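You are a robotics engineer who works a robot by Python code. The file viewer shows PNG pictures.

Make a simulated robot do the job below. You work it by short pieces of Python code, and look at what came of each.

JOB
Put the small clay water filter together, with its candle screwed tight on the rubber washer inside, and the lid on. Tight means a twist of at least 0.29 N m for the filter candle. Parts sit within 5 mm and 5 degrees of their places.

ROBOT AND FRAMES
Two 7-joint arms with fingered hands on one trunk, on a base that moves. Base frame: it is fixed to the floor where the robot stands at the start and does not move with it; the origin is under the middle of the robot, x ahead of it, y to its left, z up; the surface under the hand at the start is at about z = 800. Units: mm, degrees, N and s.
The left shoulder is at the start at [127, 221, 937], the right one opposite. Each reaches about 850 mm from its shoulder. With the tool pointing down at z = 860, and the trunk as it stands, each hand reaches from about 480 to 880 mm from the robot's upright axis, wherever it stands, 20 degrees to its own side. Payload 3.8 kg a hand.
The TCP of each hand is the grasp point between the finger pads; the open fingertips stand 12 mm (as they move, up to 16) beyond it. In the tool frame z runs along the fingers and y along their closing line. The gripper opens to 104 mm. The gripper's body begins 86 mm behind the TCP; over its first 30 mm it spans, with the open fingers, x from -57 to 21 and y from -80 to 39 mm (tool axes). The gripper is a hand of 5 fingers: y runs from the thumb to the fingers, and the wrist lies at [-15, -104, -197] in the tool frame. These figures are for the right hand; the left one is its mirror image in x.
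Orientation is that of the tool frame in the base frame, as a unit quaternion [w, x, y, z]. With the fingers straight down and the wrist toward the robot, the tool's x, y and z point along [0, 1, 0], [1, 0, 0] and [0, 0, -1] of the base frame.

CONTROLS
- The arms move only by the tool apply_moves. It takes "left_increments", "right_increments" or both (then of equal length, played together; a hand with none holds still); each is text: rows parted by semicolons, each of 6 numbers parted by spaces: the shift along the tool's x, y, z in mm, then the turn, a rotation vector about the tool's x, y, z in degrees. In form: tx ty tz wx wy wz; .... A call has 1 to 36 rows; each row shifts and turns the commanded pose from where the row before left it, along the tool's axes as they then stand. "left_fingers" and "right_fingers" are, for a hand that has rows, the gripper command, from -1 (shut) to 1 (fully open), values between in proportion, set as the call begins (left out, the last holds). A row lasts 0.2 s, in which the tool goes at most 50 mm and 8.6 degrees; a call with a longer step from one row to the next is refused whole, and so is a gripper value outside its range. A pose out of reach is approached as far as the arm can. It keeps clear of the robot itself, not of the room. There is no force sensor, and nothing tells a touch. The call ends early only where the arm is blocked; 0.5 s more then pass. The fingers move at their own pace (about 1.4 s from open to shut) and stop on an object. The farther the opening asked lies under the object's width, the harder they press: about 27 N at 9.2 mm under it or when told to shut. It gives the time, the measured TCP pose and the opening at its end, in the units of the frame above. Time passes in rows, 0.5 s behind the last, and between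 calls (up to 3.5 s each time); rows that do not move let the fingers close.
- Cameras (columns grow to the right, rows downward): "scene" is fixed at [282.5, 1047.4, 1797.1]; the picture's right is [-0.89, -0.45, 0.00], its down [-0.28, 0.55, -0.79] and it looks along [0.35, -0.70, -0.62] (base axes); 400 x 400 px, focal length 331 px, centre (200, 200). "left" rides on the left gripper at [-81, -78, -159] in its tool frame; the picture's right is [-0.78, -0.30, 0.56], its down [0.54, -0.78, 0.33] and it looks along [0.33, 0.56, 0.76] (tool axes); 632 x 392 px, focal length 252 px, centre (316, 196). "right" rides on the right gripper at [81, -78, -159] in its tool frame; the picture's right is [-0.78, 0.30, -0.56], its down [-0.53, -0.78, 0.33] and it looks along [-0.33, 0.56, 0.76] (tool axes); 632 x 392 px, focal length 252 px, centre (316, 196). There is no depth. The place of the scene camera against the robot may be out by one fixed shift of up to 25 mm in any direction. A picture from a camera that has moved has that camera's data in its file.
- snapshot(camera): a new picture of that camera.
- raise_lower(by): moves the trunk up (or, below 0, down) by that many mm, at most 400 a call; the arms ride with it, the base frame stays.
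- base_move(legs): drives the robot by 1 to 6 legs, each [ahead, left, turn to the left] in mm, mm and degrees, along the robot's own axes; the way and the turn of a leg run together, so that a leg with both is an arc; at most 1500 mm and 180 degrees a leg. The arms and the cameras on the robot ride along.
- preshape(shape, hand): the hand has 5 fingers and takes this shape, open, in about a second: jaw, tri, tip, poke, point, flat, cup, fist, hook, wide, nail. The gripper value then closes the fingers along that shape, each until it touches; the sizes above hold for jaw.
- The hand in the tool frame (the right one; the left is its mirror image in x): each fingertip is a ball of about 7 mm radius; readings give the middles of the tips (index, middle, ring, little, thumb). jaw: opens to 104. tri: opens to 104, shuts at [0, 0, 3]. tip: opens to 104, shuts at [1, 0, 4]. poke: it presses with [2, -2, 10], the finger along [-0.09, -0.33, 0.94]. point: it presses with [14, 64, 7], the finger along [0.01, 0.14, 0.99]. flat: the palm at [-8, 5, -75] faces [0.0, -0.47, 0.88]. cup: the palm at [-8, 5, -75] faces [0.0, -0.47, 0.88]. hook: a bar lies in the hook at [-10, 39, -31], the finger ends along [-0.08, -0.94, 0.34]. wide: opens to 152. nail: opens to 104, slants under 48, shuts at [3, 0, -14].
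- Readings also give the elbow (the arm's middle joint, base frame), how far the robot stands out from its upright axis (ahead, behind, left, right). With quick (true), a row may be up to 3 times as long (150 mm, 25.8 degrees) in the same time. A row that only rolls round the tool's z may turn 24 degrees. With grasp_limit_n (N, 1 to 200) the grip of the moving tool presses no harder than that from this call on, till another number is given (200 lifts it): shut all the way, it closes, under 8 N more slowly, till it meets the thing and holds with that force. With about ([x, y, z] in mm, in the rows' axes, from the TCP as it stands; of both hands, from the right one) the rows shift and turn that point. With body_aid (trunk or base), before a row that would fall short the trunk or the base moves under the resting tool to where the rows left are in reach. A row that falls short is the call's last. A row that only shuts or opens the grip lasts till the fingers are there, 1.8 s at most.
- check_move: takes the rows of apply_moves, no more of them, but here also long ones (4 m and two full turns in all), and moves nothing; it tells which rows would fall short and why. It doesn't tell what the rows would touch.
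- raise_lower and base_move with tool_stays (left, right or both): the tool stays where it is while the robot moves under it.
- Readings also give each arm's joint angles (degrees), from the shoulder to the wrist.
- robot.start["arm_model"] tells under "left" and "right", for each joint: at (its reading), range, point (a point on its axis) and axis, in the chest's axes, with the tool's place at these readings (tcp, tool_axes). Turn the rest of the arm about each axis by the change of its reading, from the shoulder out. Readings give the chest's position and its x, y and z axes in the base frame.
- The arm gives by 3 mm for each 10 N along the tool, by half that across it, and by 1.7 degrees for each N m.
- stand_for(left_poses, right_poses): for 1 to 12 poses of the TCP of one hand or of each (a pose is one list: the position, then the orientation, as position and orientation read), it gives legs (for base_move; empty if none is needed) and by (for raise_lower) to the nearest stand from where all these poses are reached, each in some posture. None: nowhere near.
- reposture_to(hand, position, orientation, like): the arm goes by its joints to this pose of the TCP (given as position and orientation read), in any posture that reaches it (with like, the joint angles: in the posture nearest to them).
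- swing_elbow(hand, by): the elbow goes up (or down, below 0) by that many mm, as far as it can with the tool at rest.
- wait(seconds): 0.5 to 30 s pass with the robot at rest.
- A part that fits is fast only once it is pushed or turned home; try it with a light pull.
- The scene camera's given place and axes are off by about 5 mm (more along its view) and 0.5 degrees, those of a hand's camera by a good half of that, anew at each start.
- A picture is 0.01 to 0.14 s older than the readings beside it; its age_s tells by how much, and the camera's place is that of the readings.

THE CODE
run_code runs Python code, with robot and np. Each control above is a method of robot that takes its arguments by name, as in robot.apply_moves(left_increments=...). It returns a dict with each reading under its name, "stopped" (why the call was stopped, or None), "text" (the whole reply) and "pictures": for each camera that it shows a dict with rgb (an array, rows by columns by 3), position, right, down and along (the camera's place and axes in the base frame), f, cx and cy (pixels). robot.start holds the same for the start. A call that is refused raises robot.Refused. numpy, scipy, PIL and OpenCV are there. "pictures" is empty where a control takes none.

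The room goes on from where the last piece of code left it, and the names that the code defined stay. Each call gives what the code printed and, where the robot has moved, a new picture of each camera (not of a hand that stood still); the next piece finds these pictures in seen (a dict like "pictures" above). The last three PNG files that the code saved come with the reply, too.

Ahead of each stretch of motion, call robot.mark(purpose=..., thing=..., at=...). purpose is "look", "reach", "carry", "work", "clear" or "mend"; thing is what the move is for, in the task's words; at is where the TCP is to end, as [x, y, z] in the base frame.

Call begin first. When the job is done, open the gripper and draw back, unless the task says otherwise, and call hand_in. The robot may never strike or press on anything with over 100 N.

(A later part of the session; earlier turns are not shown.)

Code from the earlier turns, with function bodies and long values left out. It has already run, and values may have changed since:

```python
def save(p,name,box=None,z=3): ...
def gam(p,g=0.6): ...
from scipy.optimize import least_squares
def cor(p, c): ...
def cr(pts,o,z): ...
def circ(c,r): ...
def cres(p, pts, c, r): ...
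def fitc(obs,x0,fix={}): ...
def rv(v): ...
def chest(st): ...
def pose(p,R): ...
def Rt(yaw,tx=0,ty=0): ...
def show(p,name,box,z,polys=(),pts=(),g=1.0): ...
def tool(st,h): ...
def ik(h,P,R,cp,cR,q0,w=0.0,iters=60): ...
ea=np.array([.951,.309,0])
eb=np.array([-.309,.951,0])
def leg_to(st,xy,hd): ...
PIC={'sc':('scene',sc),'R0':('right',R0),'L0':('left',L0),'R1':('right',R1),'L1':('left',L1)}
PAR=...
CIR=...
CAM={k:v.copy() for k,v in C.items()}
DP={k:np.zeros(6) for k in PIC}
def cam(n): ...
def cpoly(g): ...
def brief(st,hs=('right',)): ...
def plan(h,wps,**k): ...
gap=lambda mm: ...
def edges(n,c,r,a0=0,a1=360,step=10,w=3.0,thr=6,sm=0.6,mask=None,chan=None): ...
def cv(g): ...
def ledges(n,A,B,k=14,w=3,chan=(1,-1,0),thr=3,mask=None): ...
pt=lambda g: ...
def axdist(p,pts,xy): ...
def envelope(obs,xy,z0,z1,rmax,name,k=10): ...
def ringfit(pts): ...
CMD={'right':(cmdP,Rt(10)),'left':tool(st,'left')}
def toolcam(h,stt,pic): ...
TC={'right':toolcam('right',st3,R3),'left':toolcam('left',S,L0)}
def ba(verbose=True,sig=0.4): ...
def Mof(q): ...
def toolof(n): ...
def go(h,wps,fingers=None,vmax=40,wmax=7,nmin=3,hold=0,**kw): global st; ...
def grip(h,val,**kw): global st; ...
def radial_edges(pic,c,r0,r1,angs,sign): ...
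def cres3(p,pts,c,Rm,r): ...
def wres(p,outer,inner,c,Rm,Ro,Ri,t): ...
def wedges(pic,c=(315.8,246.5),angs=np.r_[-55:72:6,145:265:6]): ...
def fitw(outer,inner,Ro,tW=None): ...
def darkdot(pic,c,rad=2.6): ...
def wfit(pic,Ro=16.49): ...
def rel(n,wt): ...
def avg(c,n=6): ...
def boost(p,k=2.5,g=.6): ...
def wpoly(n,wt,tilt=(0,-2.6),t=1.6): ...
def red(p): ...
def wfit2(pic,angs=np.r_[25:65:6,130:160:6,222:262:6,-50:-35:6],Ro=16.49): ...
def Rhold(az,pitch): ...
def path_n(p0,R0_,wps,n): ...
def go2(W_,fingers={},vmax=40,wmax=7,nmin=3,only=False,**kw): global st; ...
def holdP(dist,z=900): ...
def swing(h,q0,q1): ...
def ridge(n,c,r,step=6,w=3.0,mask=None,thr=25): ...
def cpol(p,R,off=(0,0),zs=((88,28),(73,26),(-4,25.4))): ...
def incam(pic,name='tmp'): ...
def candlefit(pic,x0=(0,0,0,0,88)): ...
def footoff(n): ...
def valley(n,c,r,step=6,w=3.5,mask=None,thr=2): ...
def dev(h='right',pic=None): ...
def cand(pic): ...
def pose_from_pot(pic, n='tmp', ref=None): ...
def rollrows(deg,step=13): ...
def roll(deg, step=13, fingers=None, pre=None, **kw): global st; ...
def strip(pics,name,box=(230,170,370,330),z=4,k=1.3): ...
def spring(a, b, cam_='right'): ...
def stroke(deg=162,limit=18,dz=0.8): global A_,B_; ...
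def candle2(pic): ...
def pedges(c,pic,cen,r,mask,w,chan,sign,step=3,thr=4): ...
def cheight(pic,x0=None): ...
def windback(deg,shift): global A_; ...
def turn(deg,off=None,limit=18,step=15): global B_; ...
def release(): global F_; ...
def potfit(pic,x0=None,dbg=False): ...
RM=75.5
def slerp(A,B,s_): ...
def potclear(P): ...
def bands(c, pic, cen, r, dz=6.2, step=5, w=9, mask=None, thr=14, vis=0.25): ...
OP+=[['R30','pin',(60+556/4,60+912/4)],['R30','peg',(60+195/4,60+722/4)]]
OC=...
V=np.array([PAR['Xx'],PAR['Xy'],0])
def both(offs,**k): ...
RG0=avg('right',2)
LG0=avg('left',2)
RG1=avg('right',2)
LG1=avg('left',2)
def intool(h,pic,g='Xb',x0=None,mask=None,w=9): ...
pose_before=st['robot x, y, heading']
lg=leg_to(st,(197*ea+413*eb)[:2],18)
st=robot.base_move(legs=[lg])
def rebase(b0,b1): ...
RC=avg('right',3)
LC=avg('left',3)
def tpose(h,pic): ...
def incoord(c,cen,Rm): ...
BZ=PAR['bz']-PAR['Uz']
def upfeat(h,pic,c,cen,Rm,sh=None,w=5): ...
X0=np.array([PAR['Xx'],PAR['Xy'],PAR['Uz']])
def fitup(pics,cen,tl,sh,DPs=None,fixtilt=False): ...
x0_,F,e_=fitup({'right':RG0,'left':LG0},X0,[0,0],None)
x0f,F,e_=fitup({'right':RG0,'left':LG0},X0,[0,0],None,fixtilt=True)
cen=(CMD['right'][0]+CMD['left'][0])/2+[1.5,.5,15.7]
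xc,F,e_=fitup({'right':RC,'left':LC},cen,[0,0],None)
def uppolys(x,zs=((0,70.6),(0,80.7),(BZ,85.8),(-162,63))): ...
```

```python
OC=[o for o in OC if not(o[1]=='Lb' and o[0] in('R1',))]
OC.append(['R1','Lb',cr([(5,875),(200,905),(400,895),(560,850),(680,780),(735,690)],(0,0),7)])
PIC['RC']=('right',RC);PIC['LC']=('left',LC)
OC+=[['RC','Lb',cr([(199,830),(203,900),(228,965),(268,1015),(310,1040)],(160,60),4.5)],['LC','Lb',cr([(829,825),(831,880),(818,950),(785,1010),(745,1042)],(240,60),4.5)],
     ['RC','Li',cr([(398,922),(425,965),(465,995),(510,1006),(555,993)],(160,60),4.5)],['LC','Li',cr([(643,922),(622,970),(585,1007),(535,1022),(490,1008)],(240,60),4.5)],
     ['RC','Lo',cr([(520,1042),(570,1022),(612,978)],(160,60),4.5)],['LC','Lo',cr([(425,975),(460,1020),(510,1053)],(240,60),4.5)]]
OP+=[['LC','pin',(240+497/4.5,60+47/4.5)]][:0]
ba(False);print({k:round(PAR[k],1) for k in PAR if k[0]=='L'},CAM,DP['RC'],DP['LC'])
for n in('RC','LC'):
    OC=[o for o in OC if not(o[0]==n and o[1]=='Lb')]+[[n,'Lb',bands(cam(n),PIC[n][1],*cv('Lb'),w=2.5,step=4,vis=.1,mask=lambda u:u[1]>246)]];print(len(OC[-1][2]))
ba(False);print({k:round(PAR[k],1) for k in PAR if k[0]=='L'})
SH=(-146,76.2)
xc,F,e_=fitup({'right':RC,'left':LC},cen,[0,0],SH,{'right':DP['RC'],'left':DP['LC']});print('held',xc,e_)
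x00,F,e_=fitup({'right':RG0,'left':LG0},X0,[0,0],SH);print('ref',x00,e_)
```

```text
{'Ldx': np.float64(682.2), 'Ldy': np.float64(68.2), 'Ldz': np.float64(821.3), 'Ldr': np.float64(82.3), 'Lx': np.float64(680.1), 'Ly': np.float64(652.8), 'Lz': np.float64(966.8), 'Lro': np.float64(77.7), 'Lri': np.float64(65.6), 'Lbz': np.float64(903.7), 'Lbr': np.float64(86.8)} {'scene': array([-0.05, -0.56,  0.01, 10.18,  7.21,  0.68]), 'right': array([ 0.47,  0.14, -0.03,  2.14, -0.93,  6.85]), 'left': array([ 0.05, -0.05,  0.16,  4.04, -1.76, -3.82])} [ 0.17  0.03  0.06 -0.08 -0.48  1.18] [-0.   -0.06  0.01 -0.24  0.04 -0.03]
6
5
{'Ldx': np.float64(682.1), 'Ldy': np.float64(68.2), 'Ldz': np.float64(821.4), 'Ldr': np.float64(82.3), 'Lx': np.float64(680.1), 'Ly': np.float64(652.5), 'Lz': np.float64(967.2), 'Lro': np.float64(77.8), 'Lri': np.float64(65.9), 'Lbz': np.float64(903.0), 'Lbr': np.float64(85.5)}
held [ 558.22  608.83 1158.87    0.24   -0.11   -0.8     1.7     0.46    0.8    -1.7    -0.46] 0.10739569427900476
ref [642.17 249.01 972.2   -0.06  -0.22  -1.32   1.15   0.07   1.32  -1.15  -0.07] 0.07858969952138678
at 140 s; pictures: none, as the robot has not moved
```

```python
mv=np.array([PAR['Lx']-xc[0],PAR['Ly']-xc[1],0])
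both([mv*.85+[0,0,-2],mv+[0,0,-16]],vmax=20)
RD_=avg('right',3);LD_=avg('left',3)
cen=xc[:3]+mv+[0,0,-16]
xd,F,e_=fitup({'right':RD_,'left':LD_},cen,[0,0],SH);print('held',xd,e_)
def camd(h,pic,x):
    i=0 if h=='right' else 1;c=cor(pic,CAM[h]);return dict(c,position=c['position']+x[5+3*i:8+3*i])
show(camd('right',RD_,xd),'r.png',(130,80,330,290),5.5,uppolys(xd,((BZ,85.8),SH))+[(cpoly(g),'cyan') for g in('Lo','Li','Lb')],g=.7)
show(camd('left',LD_,xd),'l.png',(300,80,500,290),5.5,uppolys(xd,((BZ,85.8),SH))+[(cpoly(g),'cyan') for g in('Lo','Li','Lb')],g=.7)
sD=avg('scene',3);save(gam(sD,.7),'s.png',(70,220,200,380),7)
```

```text
t 142.8 stopped None
right [ 701.5  578.1 1126.4] y [-0.3   0.95  0.  ] z [ 0.39  0.12 -0.92] gap 4.0 q [88.9, 27.2, -85.1, 60.4, 109.9, -55.5, -72.0] elbow [438.2, 220.6, 1301.9]
  tips [[8.0, 6.9, 2.8], [-8.7, 8.3, 2.7], [-25.4, -5.1, -65.4], [-38.0, -6.5, -70.0], [-0.9, -7.8, 1.3]]
left [ 654.8  723.8 1128.2] y [ 0.31 -0.95  0.  ] z [ 0.39  0.12 -0.91] gap 0.0 q [66.7, 17.6, -38.3, 61.4, 71.0, -76.6, -72.1] elbow [246.7, 814.3, 1212.1]
  tips [[-8.6, 6.5, 4.5], [7.7, 7.1, 2.7], [25.0, -3.4, -65.9], [37.1, -5.3, -70.2], [-0.1, -9.0, 3.4]]
{'right': array([ 703.72,  580.04, 1127.68]), 'left': array([ 656.79,  723.29, 1128.24])}
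spread [0. 0. 0.] 2.660820814075718
spread [0. 0. 0.] 3.5599430326235444
held [ 677.17  650.98 1143.15    0.77    0.23   -1.28    1.97    0.33    1.28   -1.97   -0.33] 0.08282771368358598
spread [0. 0. 0.] 0.5347957178748235
at 143 s; pictures: scene, right, left, r.png, l.png, s.png
```

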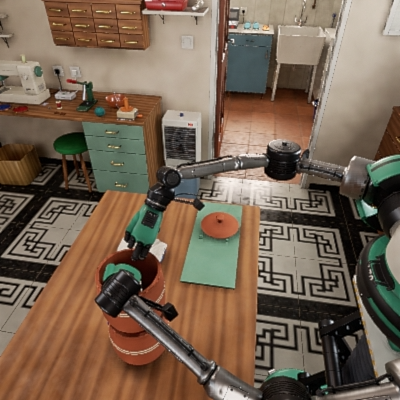

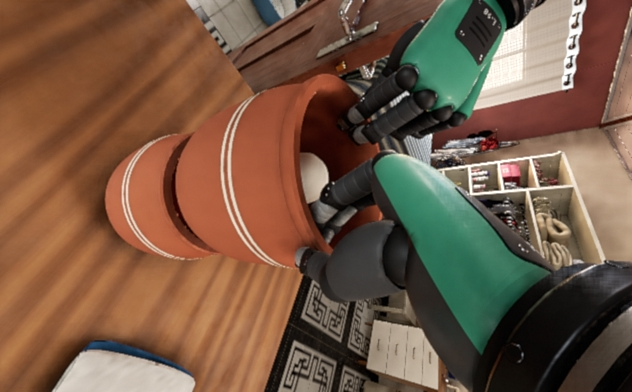

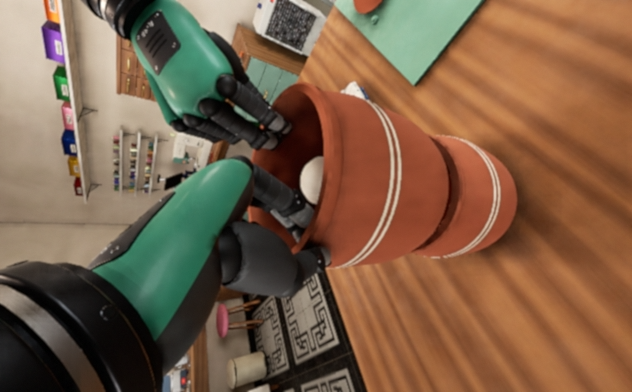

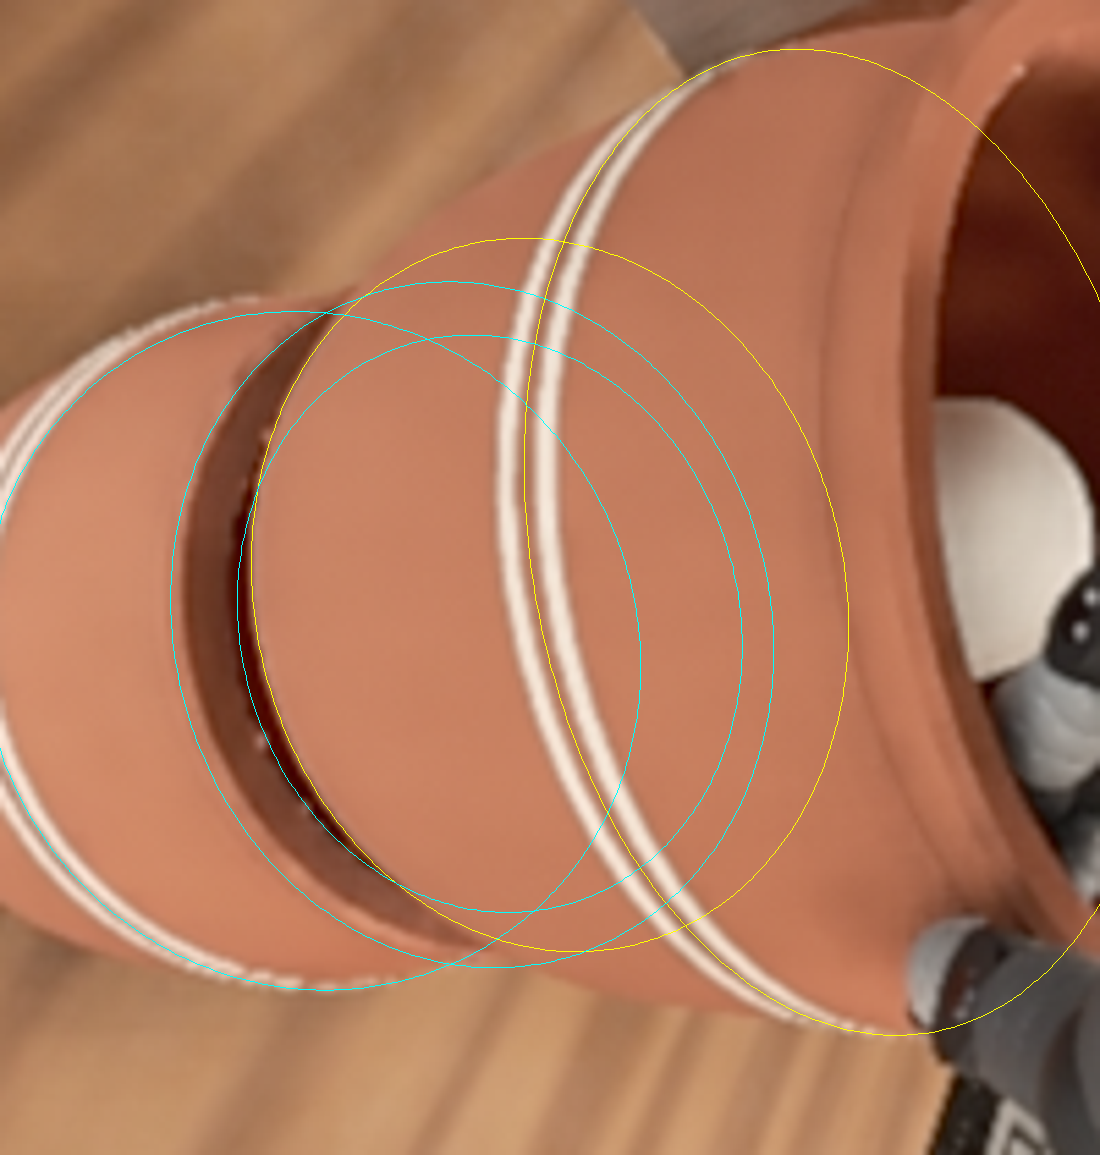

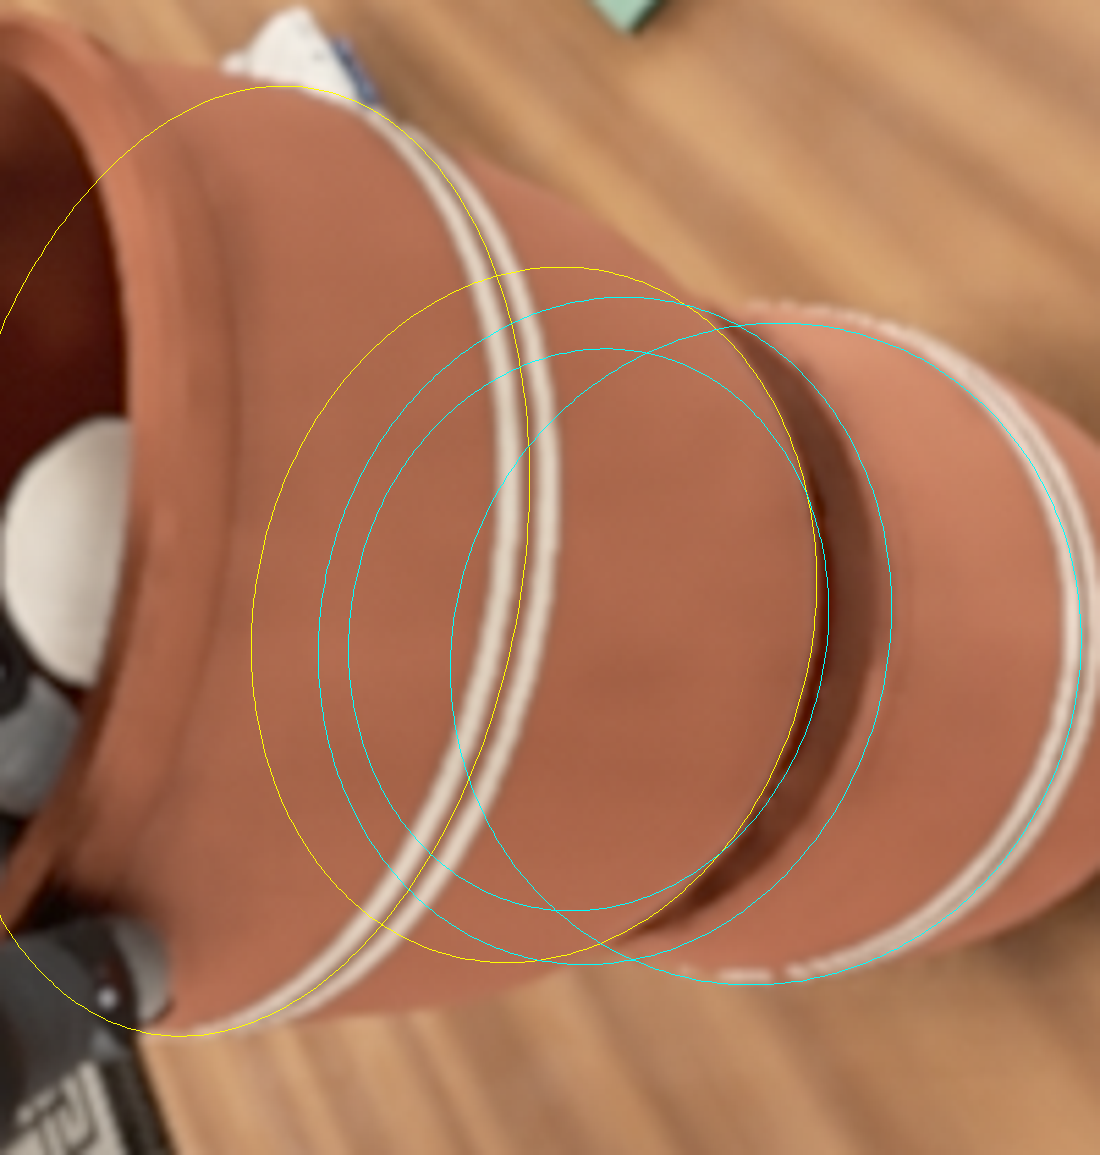

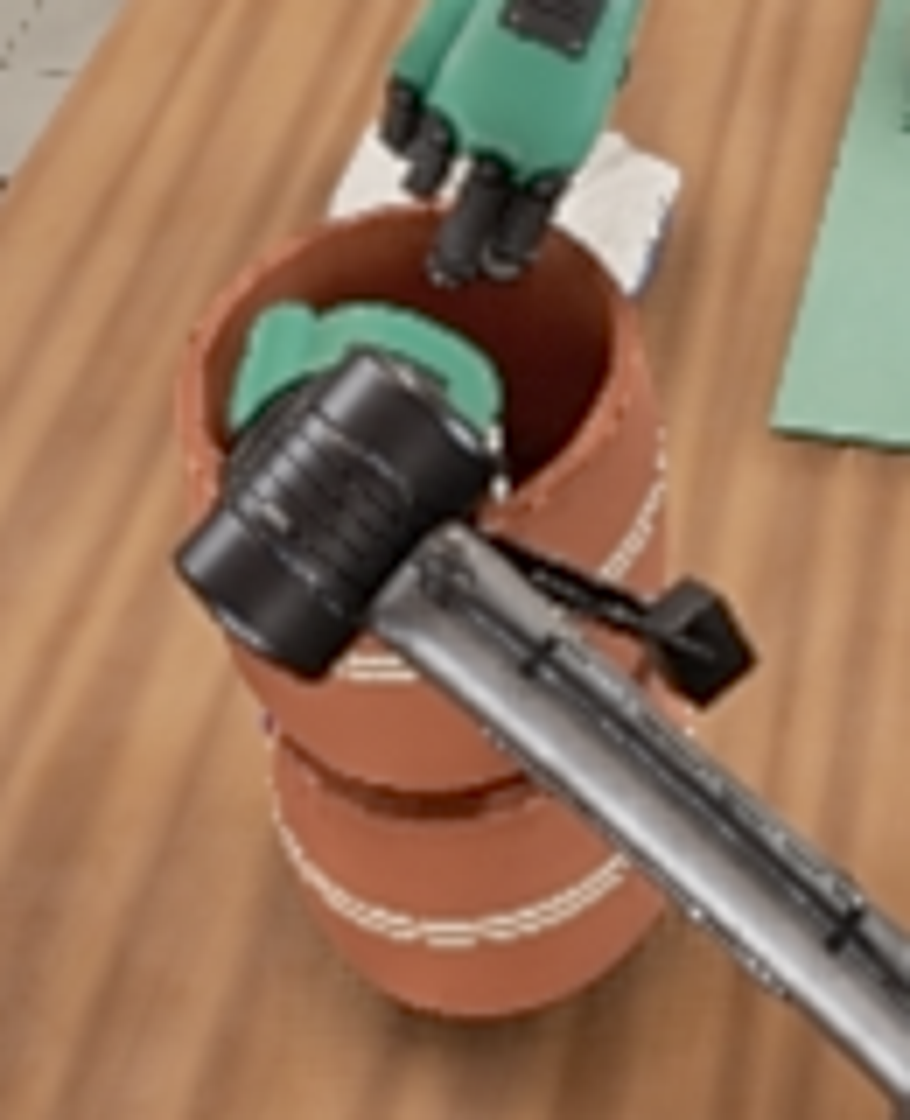

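```python
def fitstack(pics,cen,low=None,dbg=False,rim=True):
    xu,F,_=fitup(pics,cen,[0,0],SH);low=np.array([PAR['Lx'],PAR['Ly'],PAR['Lbz']]) if low is None else np.array(low)
    cs={h:cor(pics[h],CAM[h]) for h in pics};x=np.r_[xu,low,PAR['Lbr'],-146,76.2];dzr=PAR['Lz']-PAR['Lbz']
    for w in(5,2.5):
        G={}
        for i,h in enumerate(pics):
            c=dict(cs[h],position=cs[h]['position']+x[5+3*i:8+3*i]);G[h]=bands(c,pics[h],x[11:14],x[14],w=w,step=3,vis=.08,thr=10,mask=(lambda u:u[0]<183) if h=='right' else (lambda u:u[0]>447))
        def r_(y):
            o=[]
            for i,h in enumerate(pics):
                c=dict(cs[h],position=cs[h]['position']+y[5+3*i:8+3*i]);q=incoord(c,y[:3],rv([*y[3:5],0]))
                o+=[cres(q,p_,[0,0,z],r)/.25*min(1,np.sqrt(10/len(p_))) for p_,z,r in F[h]]
                o.append(cres(c,G[h],y[11:14],y[14])/.25*min(1,np.sqrt(14/len(G[h]))))
            return np.concatenate(o+[y[5:11]/1.5,y[3:5]/10,[(y[13]-PAR['Lbz'])/2,(y[14]-PAR['Lbr'])/1],(y[15:]-[-146,76.2])])
        f=least_squares(r_,x,loss='soft_l1');x=f.x
    foot=x[:3]+rv([*x[3:5],0])@[0,0,-155]
    print('upper',x[:5],'lower band',x[11:15],'cams',x[5:11],'n',[len(G[h]) for h in G],'res',round(np.median(np.abs(f.fun))*.25,2));print('foot - lower axis',(foot[:2]-x[11:13]),'top - lower axis',x[:2]-x[11:13],'rim over lower band',x[2]-x[13]);return x,foot[:2]-x[11:13]
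xs,offs=fitstack({'right':RD_,'left':LD_},cen)
lowp=lambda x:[(circ(x[11:14],x[14]),'cyan'),(circ(x[11:14]+[0,0,PAR['Lz']-PAR['Lbz']],65.9),'cyan')]
show(camd('right',RD_,xs),'r.png',(100,110,240,275),7,uppolys(xs,(SH,))+lowp(xs),g=.7)
show(camd('left',LD_,xs),'l.png',(390,110,530,275),7,uppolys(xs,(SH,))+lowp(xs),g=.7)
```

```text
upper [ 677.19  650.98 1142.51    0.78    0.24] lower band [677.06 650.97 913.27  85.46] cams [-1.23  1.98 -0.34  1.23 -1.98 -0.89] n [18, 19] res 0.07
foot - lower axis [-0.53  2.13] top - lower axis [0.13 0.01] rim over lower band 229.23506539099492
at 143 s; pictures: r.png, l.png
```

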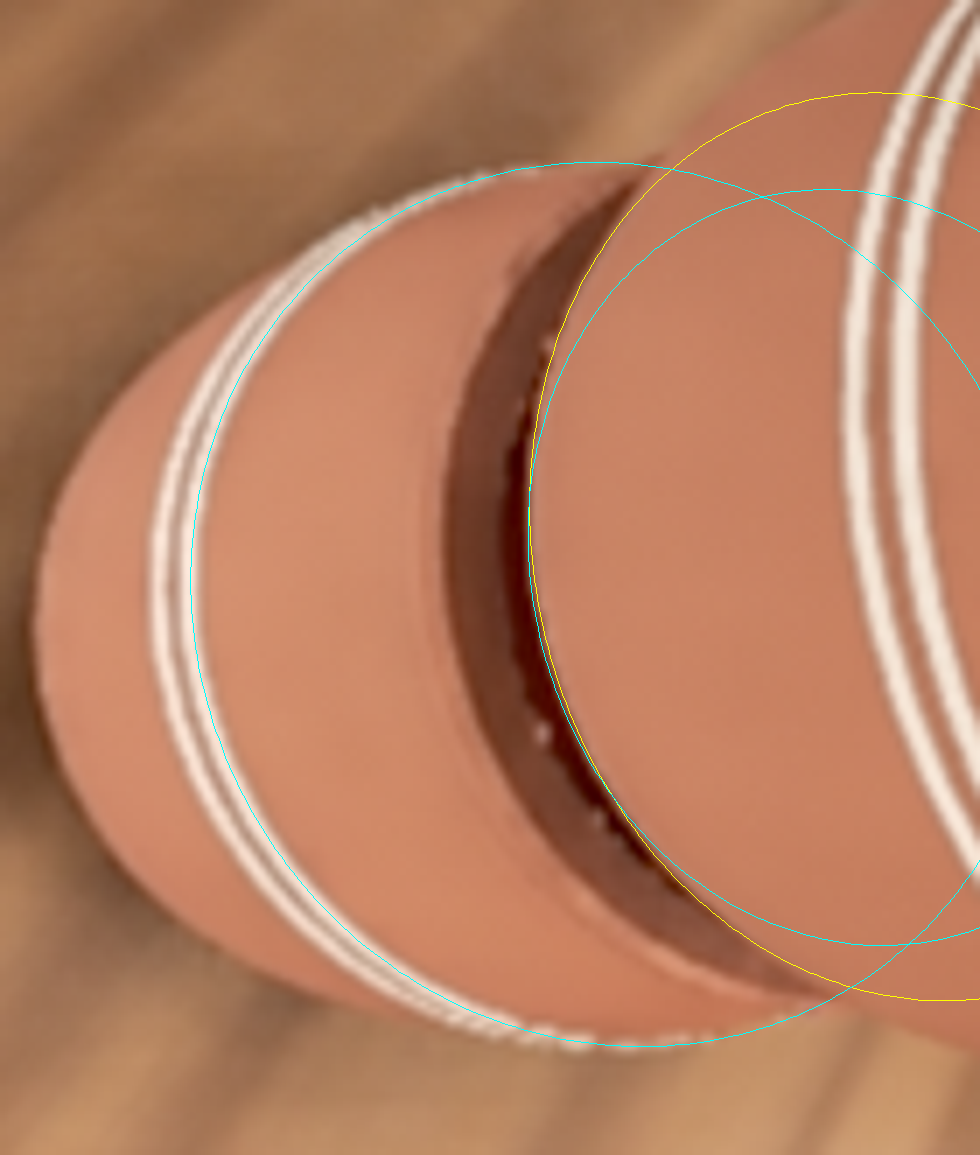

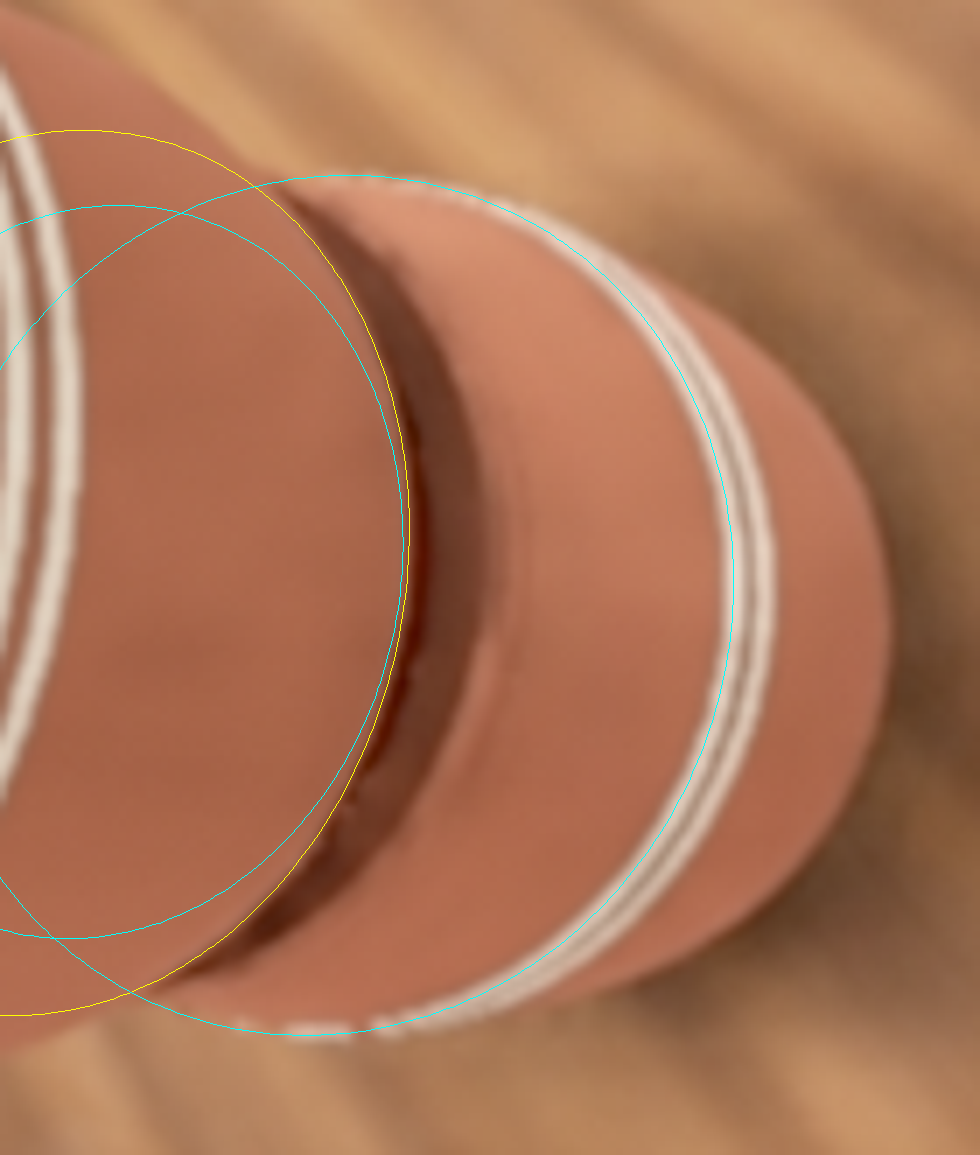

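```python
_b=bands
def bands(c,pic,cen,r,**k):
    if cen[2]>850 and cen[2]<935 and np.hypot(cen[0]-680,cen[1]-652)<30:k['dz']=9.5
    return _b(c,pic,cen,r,**k)
xs,offs=fitstack({'right':RD_,'left':LD_},cen)
cr_,cl_=CMD['right'],CMD['left'];sh=np.array([.7,-.3,0])
go2({'right':[(cr_[0]+sh+[0,0,-8+.9],cr_[1]),(cr_[0]+sh+[0,0,-23+.9],cr_[1])],'left':[(cl_[0]+sh+[0,0,-8-.9],cl_[1]),(cl_[0]+sh+[0,0,-23-.9],cl_[1])]},vmax=4)
RE=avg('right',2);LE=avg('left',2);dev('right',RE);dev('left',LE)
xs,offs=fitstack({'right':RE,'left':LE},xs[:3]+[0,0,-23])
```

```text
upper [ 677.2   650.93 1142.6     0.82    0.26] lower band [676.97 650.83 906.81  85.44] cams [-1.16  2.01 -0.37  1.16 -2.01 -0.71] n [28, 28] res 0.06
foot - lower axis [-0.46  2.32] top - lower axis [0.23 0.11] rim over lower band 235.78819667030837
t 144.5 stopped None
right [ 704.4  578.1 1104.2] y [-0.31  0.95 -0.  ] z [ 0.38  0.12 -0.92] gap 4.2 q [86.5, 27.1, -84.8, 60.0, 109.3, -54.0, -73.4] elbow [438.4, 222.9, 1290.4]
  tips [[8.0, 6.9, 2.8], [-8.6, 8.7, 3.3], [-25.4, -5.1, -65.4], [-38.0, -6.5, -70.0], [-0.9, -7.8, 1.3]]
left [ 657.6  720.7 1104.5] y [ 0.31 -0.95  0.  ] z [ 0.39  0.12 -0.92] gap 0.0 q [64.8, 17.2, -38.6, 60.3, 70.6, -74.6, -73.8] elbow [246.0, 812.4, 1206.3]
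  tips [[-8.6, 6.5, 4.5], [7.7, 7.1, 2.7], [25.0, -3.4, -65.9], [37.1, -5.3, -70.2], [-0.1, -9.0, 3.4]]
{'right': array([ 704.42,  579.74, 1105.58]), 'left': array([ 657.49,  722.99, 1104.34])}
spread [0. 0. 0.] 4.404622648109877
spread [0. 0. 0.] 0.7616228849134591
dev [-0.02 -1.64 -1.38] [-0.06  0.17 -0.04] [-0.76 -2.62 -1.25] [ 0.09  0.31 -0.13]
dev [ 0.11 -2.29  0.16] [-0.17  0.15 -0.06] [-0.3  -0.5   0.79] [-0.15  0.21  0.09]
upper [ 679.77  651.16 1120.64    0.58   -0.41] lower band [677.51 651.84 908.11  85.16] cams [-0.98  2.22 -0.44  0.98 -2.22 -0.69] n [29, 29] res 0.07
foot - lower axis [3.35 0.9 ] top - lower axis [ 2.26 -0.68] rim over lower band 212.5270008316213
at 145 s; pictures: scene, right, left
```

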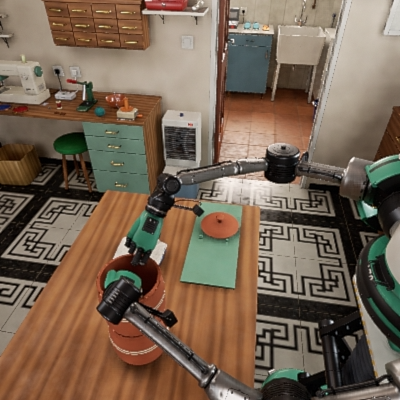

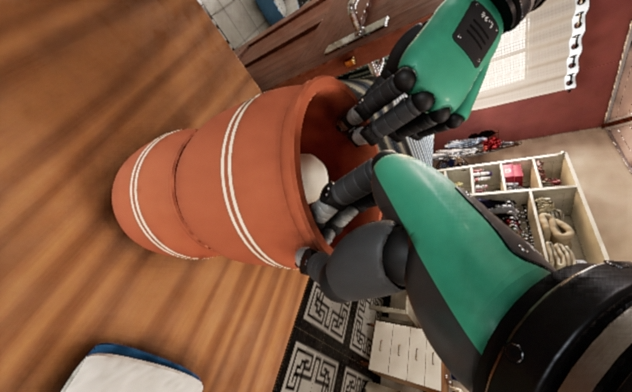

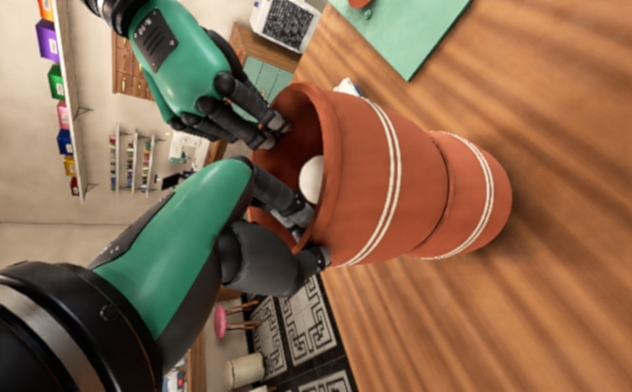

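```python
both([[-2.2,-.4,-1.5],[-2.6,-.5,-7]],vmax=2.5)
RF=avg('right',2);LF=avg('left',2);dev('right',RF);dev('left',LF)
xs2,offs=fitstack({'right':RF,'left':LF},xs[:3]+[-2,0,-5])
```

```text
t 146.0 stopped None
right [ 699.   578.5 1103.7] y [-0.3   0.95  0.  ] z [ 0.39  0.13 -0.91] gap 3.9 q [87.2, 27.7, -86.6, 61.1, 110.5, -52.8, -73.2] elbow [437.9, 219.5, 1290.7]
  tips [[8.0, 6.9, 2.8], [-8.6, 8.7, 3.3], [-25.4, -5.1, -65.4], [-38.0, -6.5, -70.0], [-1.8, -7.9, 2.5]]
left [ 652.6  721.7 1103.6] y [ 0.31 -0.95  0.  ] z [ 0.39  0.12 -0.91] gap 0.0 q [63.6, 18.0, -38.4, 62.4, 70.4, -74.3, -73.2] elbow [239.1, 817.3, 1198.5]
  tips [[-8.6, 6.5, 4.5], [7.7, 7.1, 2.7], [25.0, -3.4, -65.9], [37.1, -5.3, -70.2], [-0.1, -9.0, 3.4]]
{'right': array([ 701.82,  579.24, 1098.58]), 'left': array([ 654.89,  722.49, 1097.34])}
spread [0. 0. 0.] 2.770564238353569
spread [0. 0. 0.] 5.2191489333075
dev [-2.82 -0.74  5.12] [ 0.11 -0.06 -0.11] [-1.64 -2.04  4.22] [ 0.04 -0.05 -0.14]
dev [-2.29 -0.79  6.26] [-0.1  -0.32 -0.06] [-1.5  -2.3   5.61] [-0.2  -0.19  0.12]
upper [ 675.64  650.48 1120.52    0.05   -1.29] lower band [677.59 650.66 908.58  84.87] cams [-0.94  1.86  0.07  0.94 -1.86 -1.71] n [30, 29] res 0.06
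foot - lower axis [ 1.54 -0.04] top - lower axis [-1.95 -0.17] rim over lower band 211.9461060694589
at 146 s; pictures: scene, right, left
```

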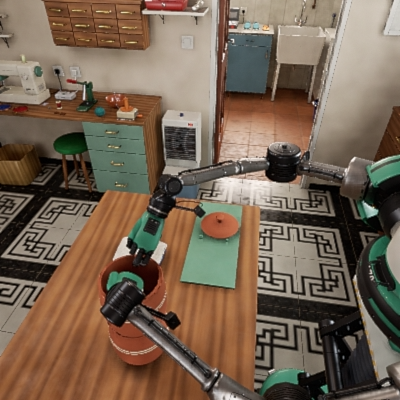

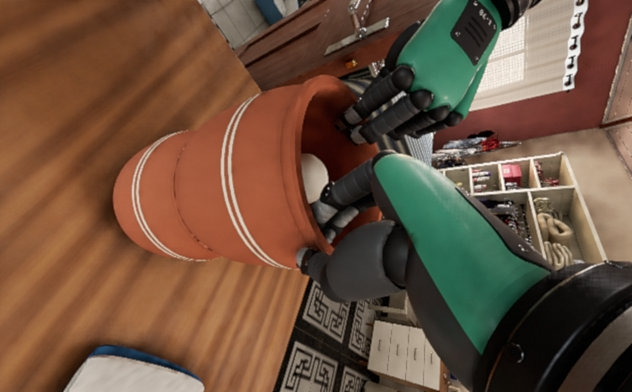

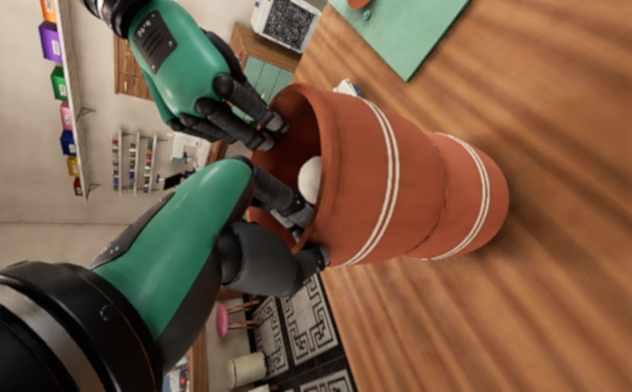

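```python
robot.mark(purpose="clear",thing="upper pot",at=[float(v) for v in CMD['right'][0]+[0,0,58]])
both([[1,0,5]],vmax=3,nmin=2,fingers={'left':gap(38),'right':gap(38)})
both([[0,0,53]],vmax=14)
RH_=avg('right',3);LH_=avg('left',3)
xs3,offs=fitstack({'right':RH_,'left':LH_},[677.5,650.7,1119])
show(camd('right',RH_,xs3),'r.png',(90,70,360,300),4.5,uppolys(xs3,((0,70.6),(BZ,85.8)))+lowp(xs3)[:1],g=.7)
show(camd('left',LH_,xs3),'l.png',(270,70,540,300),4.5,uppolys(xs3,((0,70.6),(BZ,85.8)))+lowp(xs3)[:1],g=.7)
```

```text
t 149.1 stopped None
right [ 701.4  577.1 1102.9] y [-0.3   0.95  0.  ] z [ 0.39  0.12 -0.92] gap 38.8 q [87.1, 27.1, -86.3, 60.0, 110.5, -53.2, -73.5] elbow [435.6, 221.2, 1291.6]
  tips [[8.9, 26.2, 4.0], [-9.1, 25.4, 2.9], [-24.6, -7.1, -55.0], [-36.4, -7.6, -62.6], [0.8, -27.2, 2.9]]
left [ 654.7  722.4 1102.7] y [ 0.31 -0.95  0.  ] z [ 0.39  0.12 -0.91] gap 38.6 q [64.4, 17.4, -38.4, 60.7, 70.6, -74.5, -73.9] elbow [241.6, 811.1, 1203.4]
  tips [[-8.8, 25.8, 3.6], [8.9, 26.1, 4.3], [24.5, -7.3, -54.7], [35.5, -7.9, -60.9], [-0.1, -26.4, 2.6]]
{'right': array([ 702.82,  579.24, 1103.58]), 'left': array([ 655.89,  722.49, 1102.34])}
t 150.8 stopped None
right [ 701.2  579.2 1155. ] y [-0.3   0.95  0.  ] z [ 0.39  0.12 -0.91] gap 38.8 q [91.8, 26.7, -85.4, 59.4, 111.3, -57.5, -71.3] elbow [437.8, 225.7, 1318.8]
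  tips [[8.9, 26.2, 4.0], [-9.1, 25.4, 2.9], [-24.6, -7.1, -55.0], [-36.4, -7.6, -62.6], [0.8, -27.2, 2.9]]
left [ 655.5  721.5 1155.9] y [ 0.31 -0.95  0.  ] z [ 0.39  0.12 -0.91] gap 38.6 q [69.3, 16.8, -37.5, 60.6, 71.0, -78.9, -71.2] elbow [248.5, 812.9, 1224.4]
  tips [[-8.8, 25.8, 3.6], [8.9, 26.1, 4.3], [24.5, -7.3, -54.7], [35.5, -7.9, -60.9], [-0.1, -26.4, 2.6]]
{'right': array([ 702.82,  579.24, 1156.58]), 'left': array([ 655.89,  722.49, 1155.34])}
spread [0. 0. 0.] 3.4405888390152715
spread [0. 0. 0.] 2.930495183626855
upper [ 678.98  651.27 1109.66   -1.92    1.76] lower band [681.33 651.96 898.    88.36] cams [ 1.43 -2.    0.48 -1.43  2.    0.65] n [24, 25] res 0.18
foot - lower axis [-7.11 -5.89] top - lower axis [-2.35 -0.69] rim over lower band 211.66521958022201
at 151 s; pictures: scene, right, left, r.png, l.png
```

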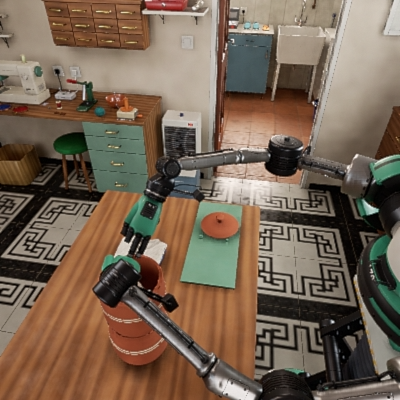

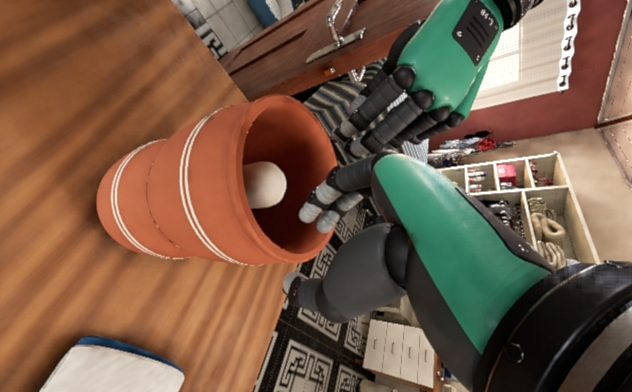

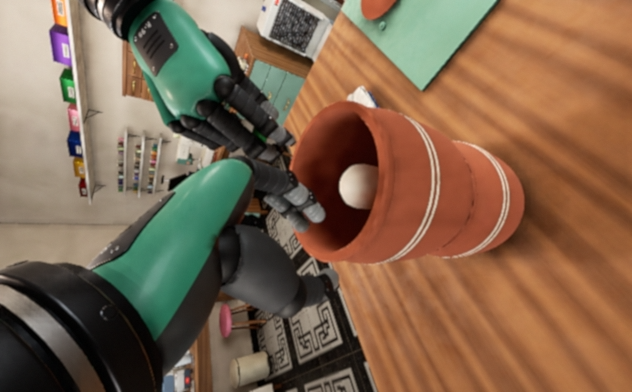

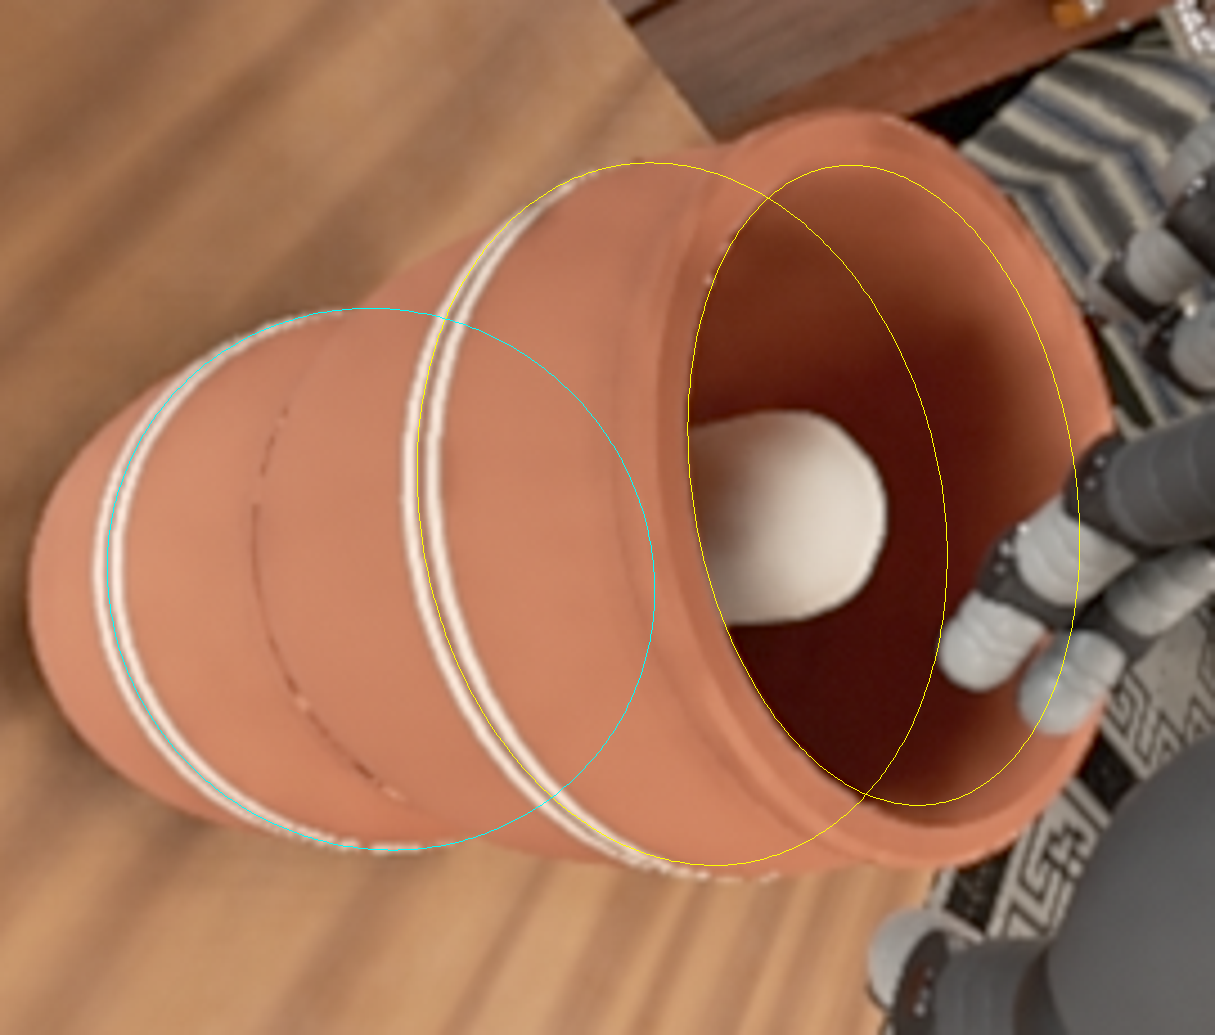

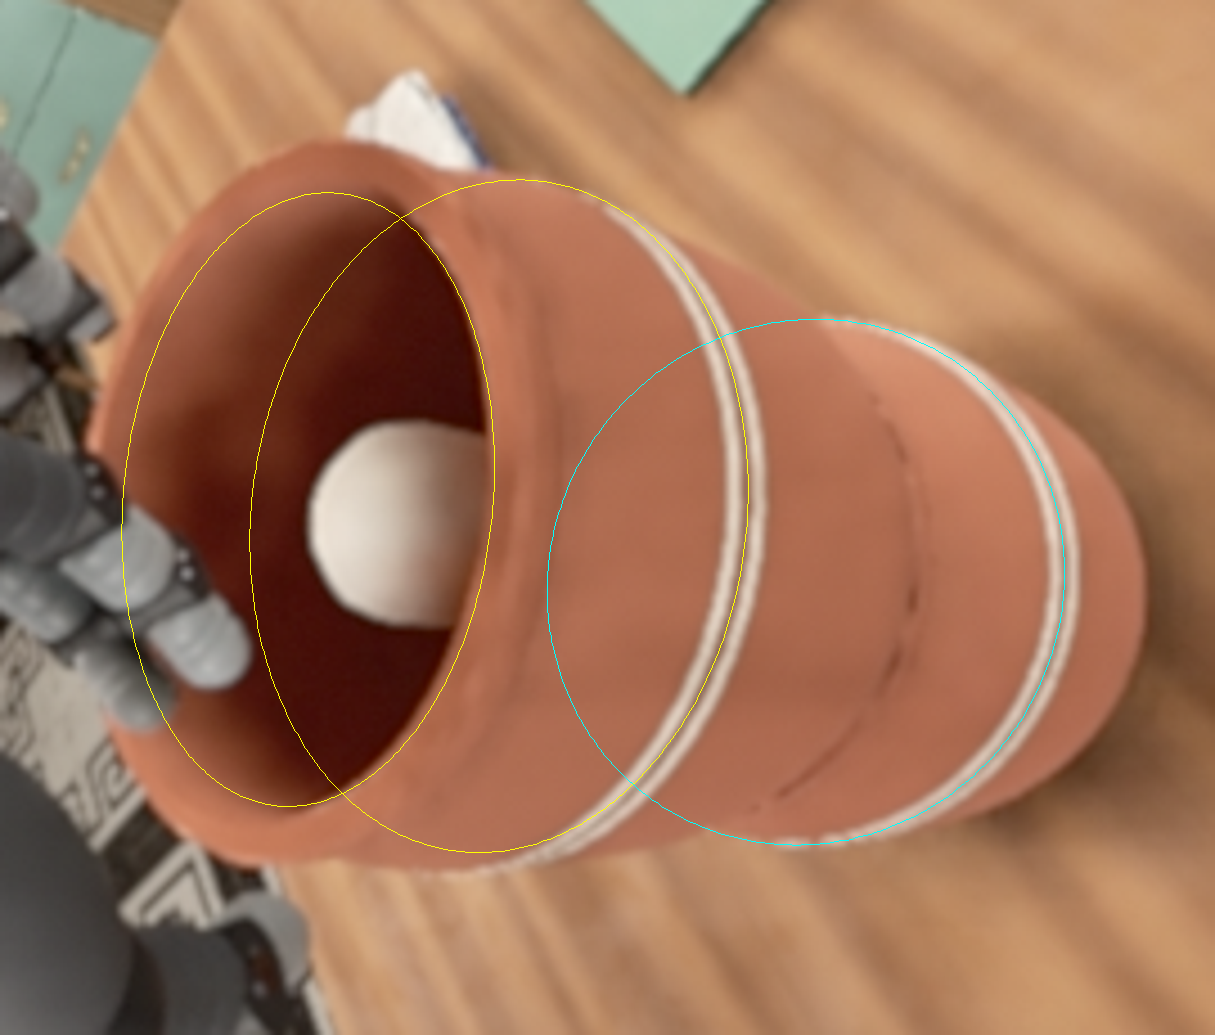

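```python
def fitstack2(pics,cen,low):
    cs={h:cor(pics[h],CAM[h]) for h in pics};x=np.r_[cen,0,0,-1,2,0,1,-2,0,low,85.2]
    for w in(6,3,2.5):
        F={};G={}
        for i,h in enumerate(pics):
            c=dict(cs[h],position=cs[h]['position']+x[5+3*i:8+3*i]);q=incoord(c,x[:3],rv([*x[3:5],0]))
            m=(lambda u:u[0]<290 and (112<u[1]<158 or 215<u[1]) and u[0]<250+ (u[1]>200)*25) if h=='right' else (lambda u:u[0]>350 and (112<u[1]<160 or u[1]>214))
            mo=(lambda u:280<u[0]<330 and u[1]<135) if h=='right' else (lambda u:305<u[0]<345 and u[1]<125)
            F[h]=[(bands(q,pics[h],[0,0,BZ],85.8,w=w,step=3,vis=.1),BZ,85.8),(pedges(q,pics[h],[0,0,0],70.6,m,w,(1,0,0),1),0,70.6),(pedges(q,pics[h],[0,0,-2],79.8,mo,w,(1,-1,0),-1,thr=2),-2,79.8)]
            G[h]=bands(c,pics[h],x[11:14],x[14],w=w,step=3,vis=.08,thr=10)
        def r_(y):
            o=[]
            for i,h in enumerate(pics):
                c=dict(cs[h],position=cs[h]['position']+y[5+3*i:8+3*i]);q=incoord(c,y[:3],rv([*y[3:5],0]))
                o+=[cres(q,p_,[0,0,z],r)/.3*min(1,np.sqrt(10/len(p_))) for p_,z,r in F[h] if len(p_)>2]
                o.append(cres(c,G[h],y[11:14],y[14])/.25*min(1,np.sqrt(14/len(G[h]))))
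            return np.concatenate(o+[y[5:11]/1.5,y[3:5]/10,[(y[14]-85.3)/.5]])
        f=least_squares(r_,x,loss='soft_l1');x=f.x
    foot=x[:3]+rv([*x[3:5],0])@[0,0,-150]
    print('upper',x[:5],'lower band',x[11:15],'cams',x[5:11],[[len(a[0]) for a in F[h]]+[len(G[h])] for h in G],'res',round(np.median(np.abs(f.fun))*.3,2));print('foot - lower axis',(foot[:2]-x[11:13]),'top - lower axis',x[:2]-x[11:13],'rim over lower band',x[2]-x[13]);return x
xs3=fitstack2({'right':RH_,'left':LH_},[677.5,650.7,1119],[677.5,650.8,908])
show(camd('right',RH_,xs3),'r.png',(90,70,360,300),4,uppolys(xs3,((0,70.6),(-2,79.8),(BZ,85.8)))+lowp(xs3)[:1],g=.7)
show(camd('left',LH_,xs3),'l.png',(270,70,540,300),4,uppolys(xs3,((0,70.6),(-2,79.8),(BZ,85.8)))+lowp(xs3)[:1],g=.7)
# reach for the lid from this stand
cp,cR=chest(st);LIDP=np.array([PAR['Ldx'],PAR['Ldy'],858]);print(PAR['knz'])
for yaw in(-20,10,40,70):
    print(yaw,[ (lambda r_:(round(r_[1]),round(r_[2])))(ik('right',P,Rt(yaw),cp,cR,st['right_joint angles'],0.1,120)) for P in(LIDP,np.array([677,651,1160]),np.array([677,651,1200]))])
print(robot.stand_for(right_poses=[pose(LIDP,Rt(0)),pose([677,651,1190],Rt(40))])['text'])
```

```text
upper [ 674.66  650.01 1121.51    0.49   -1.16] lower band [676.37 650.38 910.98  85.21] cams [-0.88  3.15  0.5   0.88 -3.15 -0.5 ] [[31, 16, 20, 25], [31, 24, 16, 26]] res 0.09
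foot - lower axis [1.33 0.9 ] top - lower axis [-1.71 -0.37] rim over lower band 210.53079671010005
864.6146098962629
-20 [(0, 68), (0, 14), (0, 12)]
10 [(0, 66), (0, 29), (0, 28)]
40 [(0, 47), (0, 34), (0, 33)]
70 [(27, 20), (0, 30), (0, 29)]
legs: [[0.0, 0.0, 30.0]]
by: 0.0
at 151 s; pictures: scene, r.png, l.png
```

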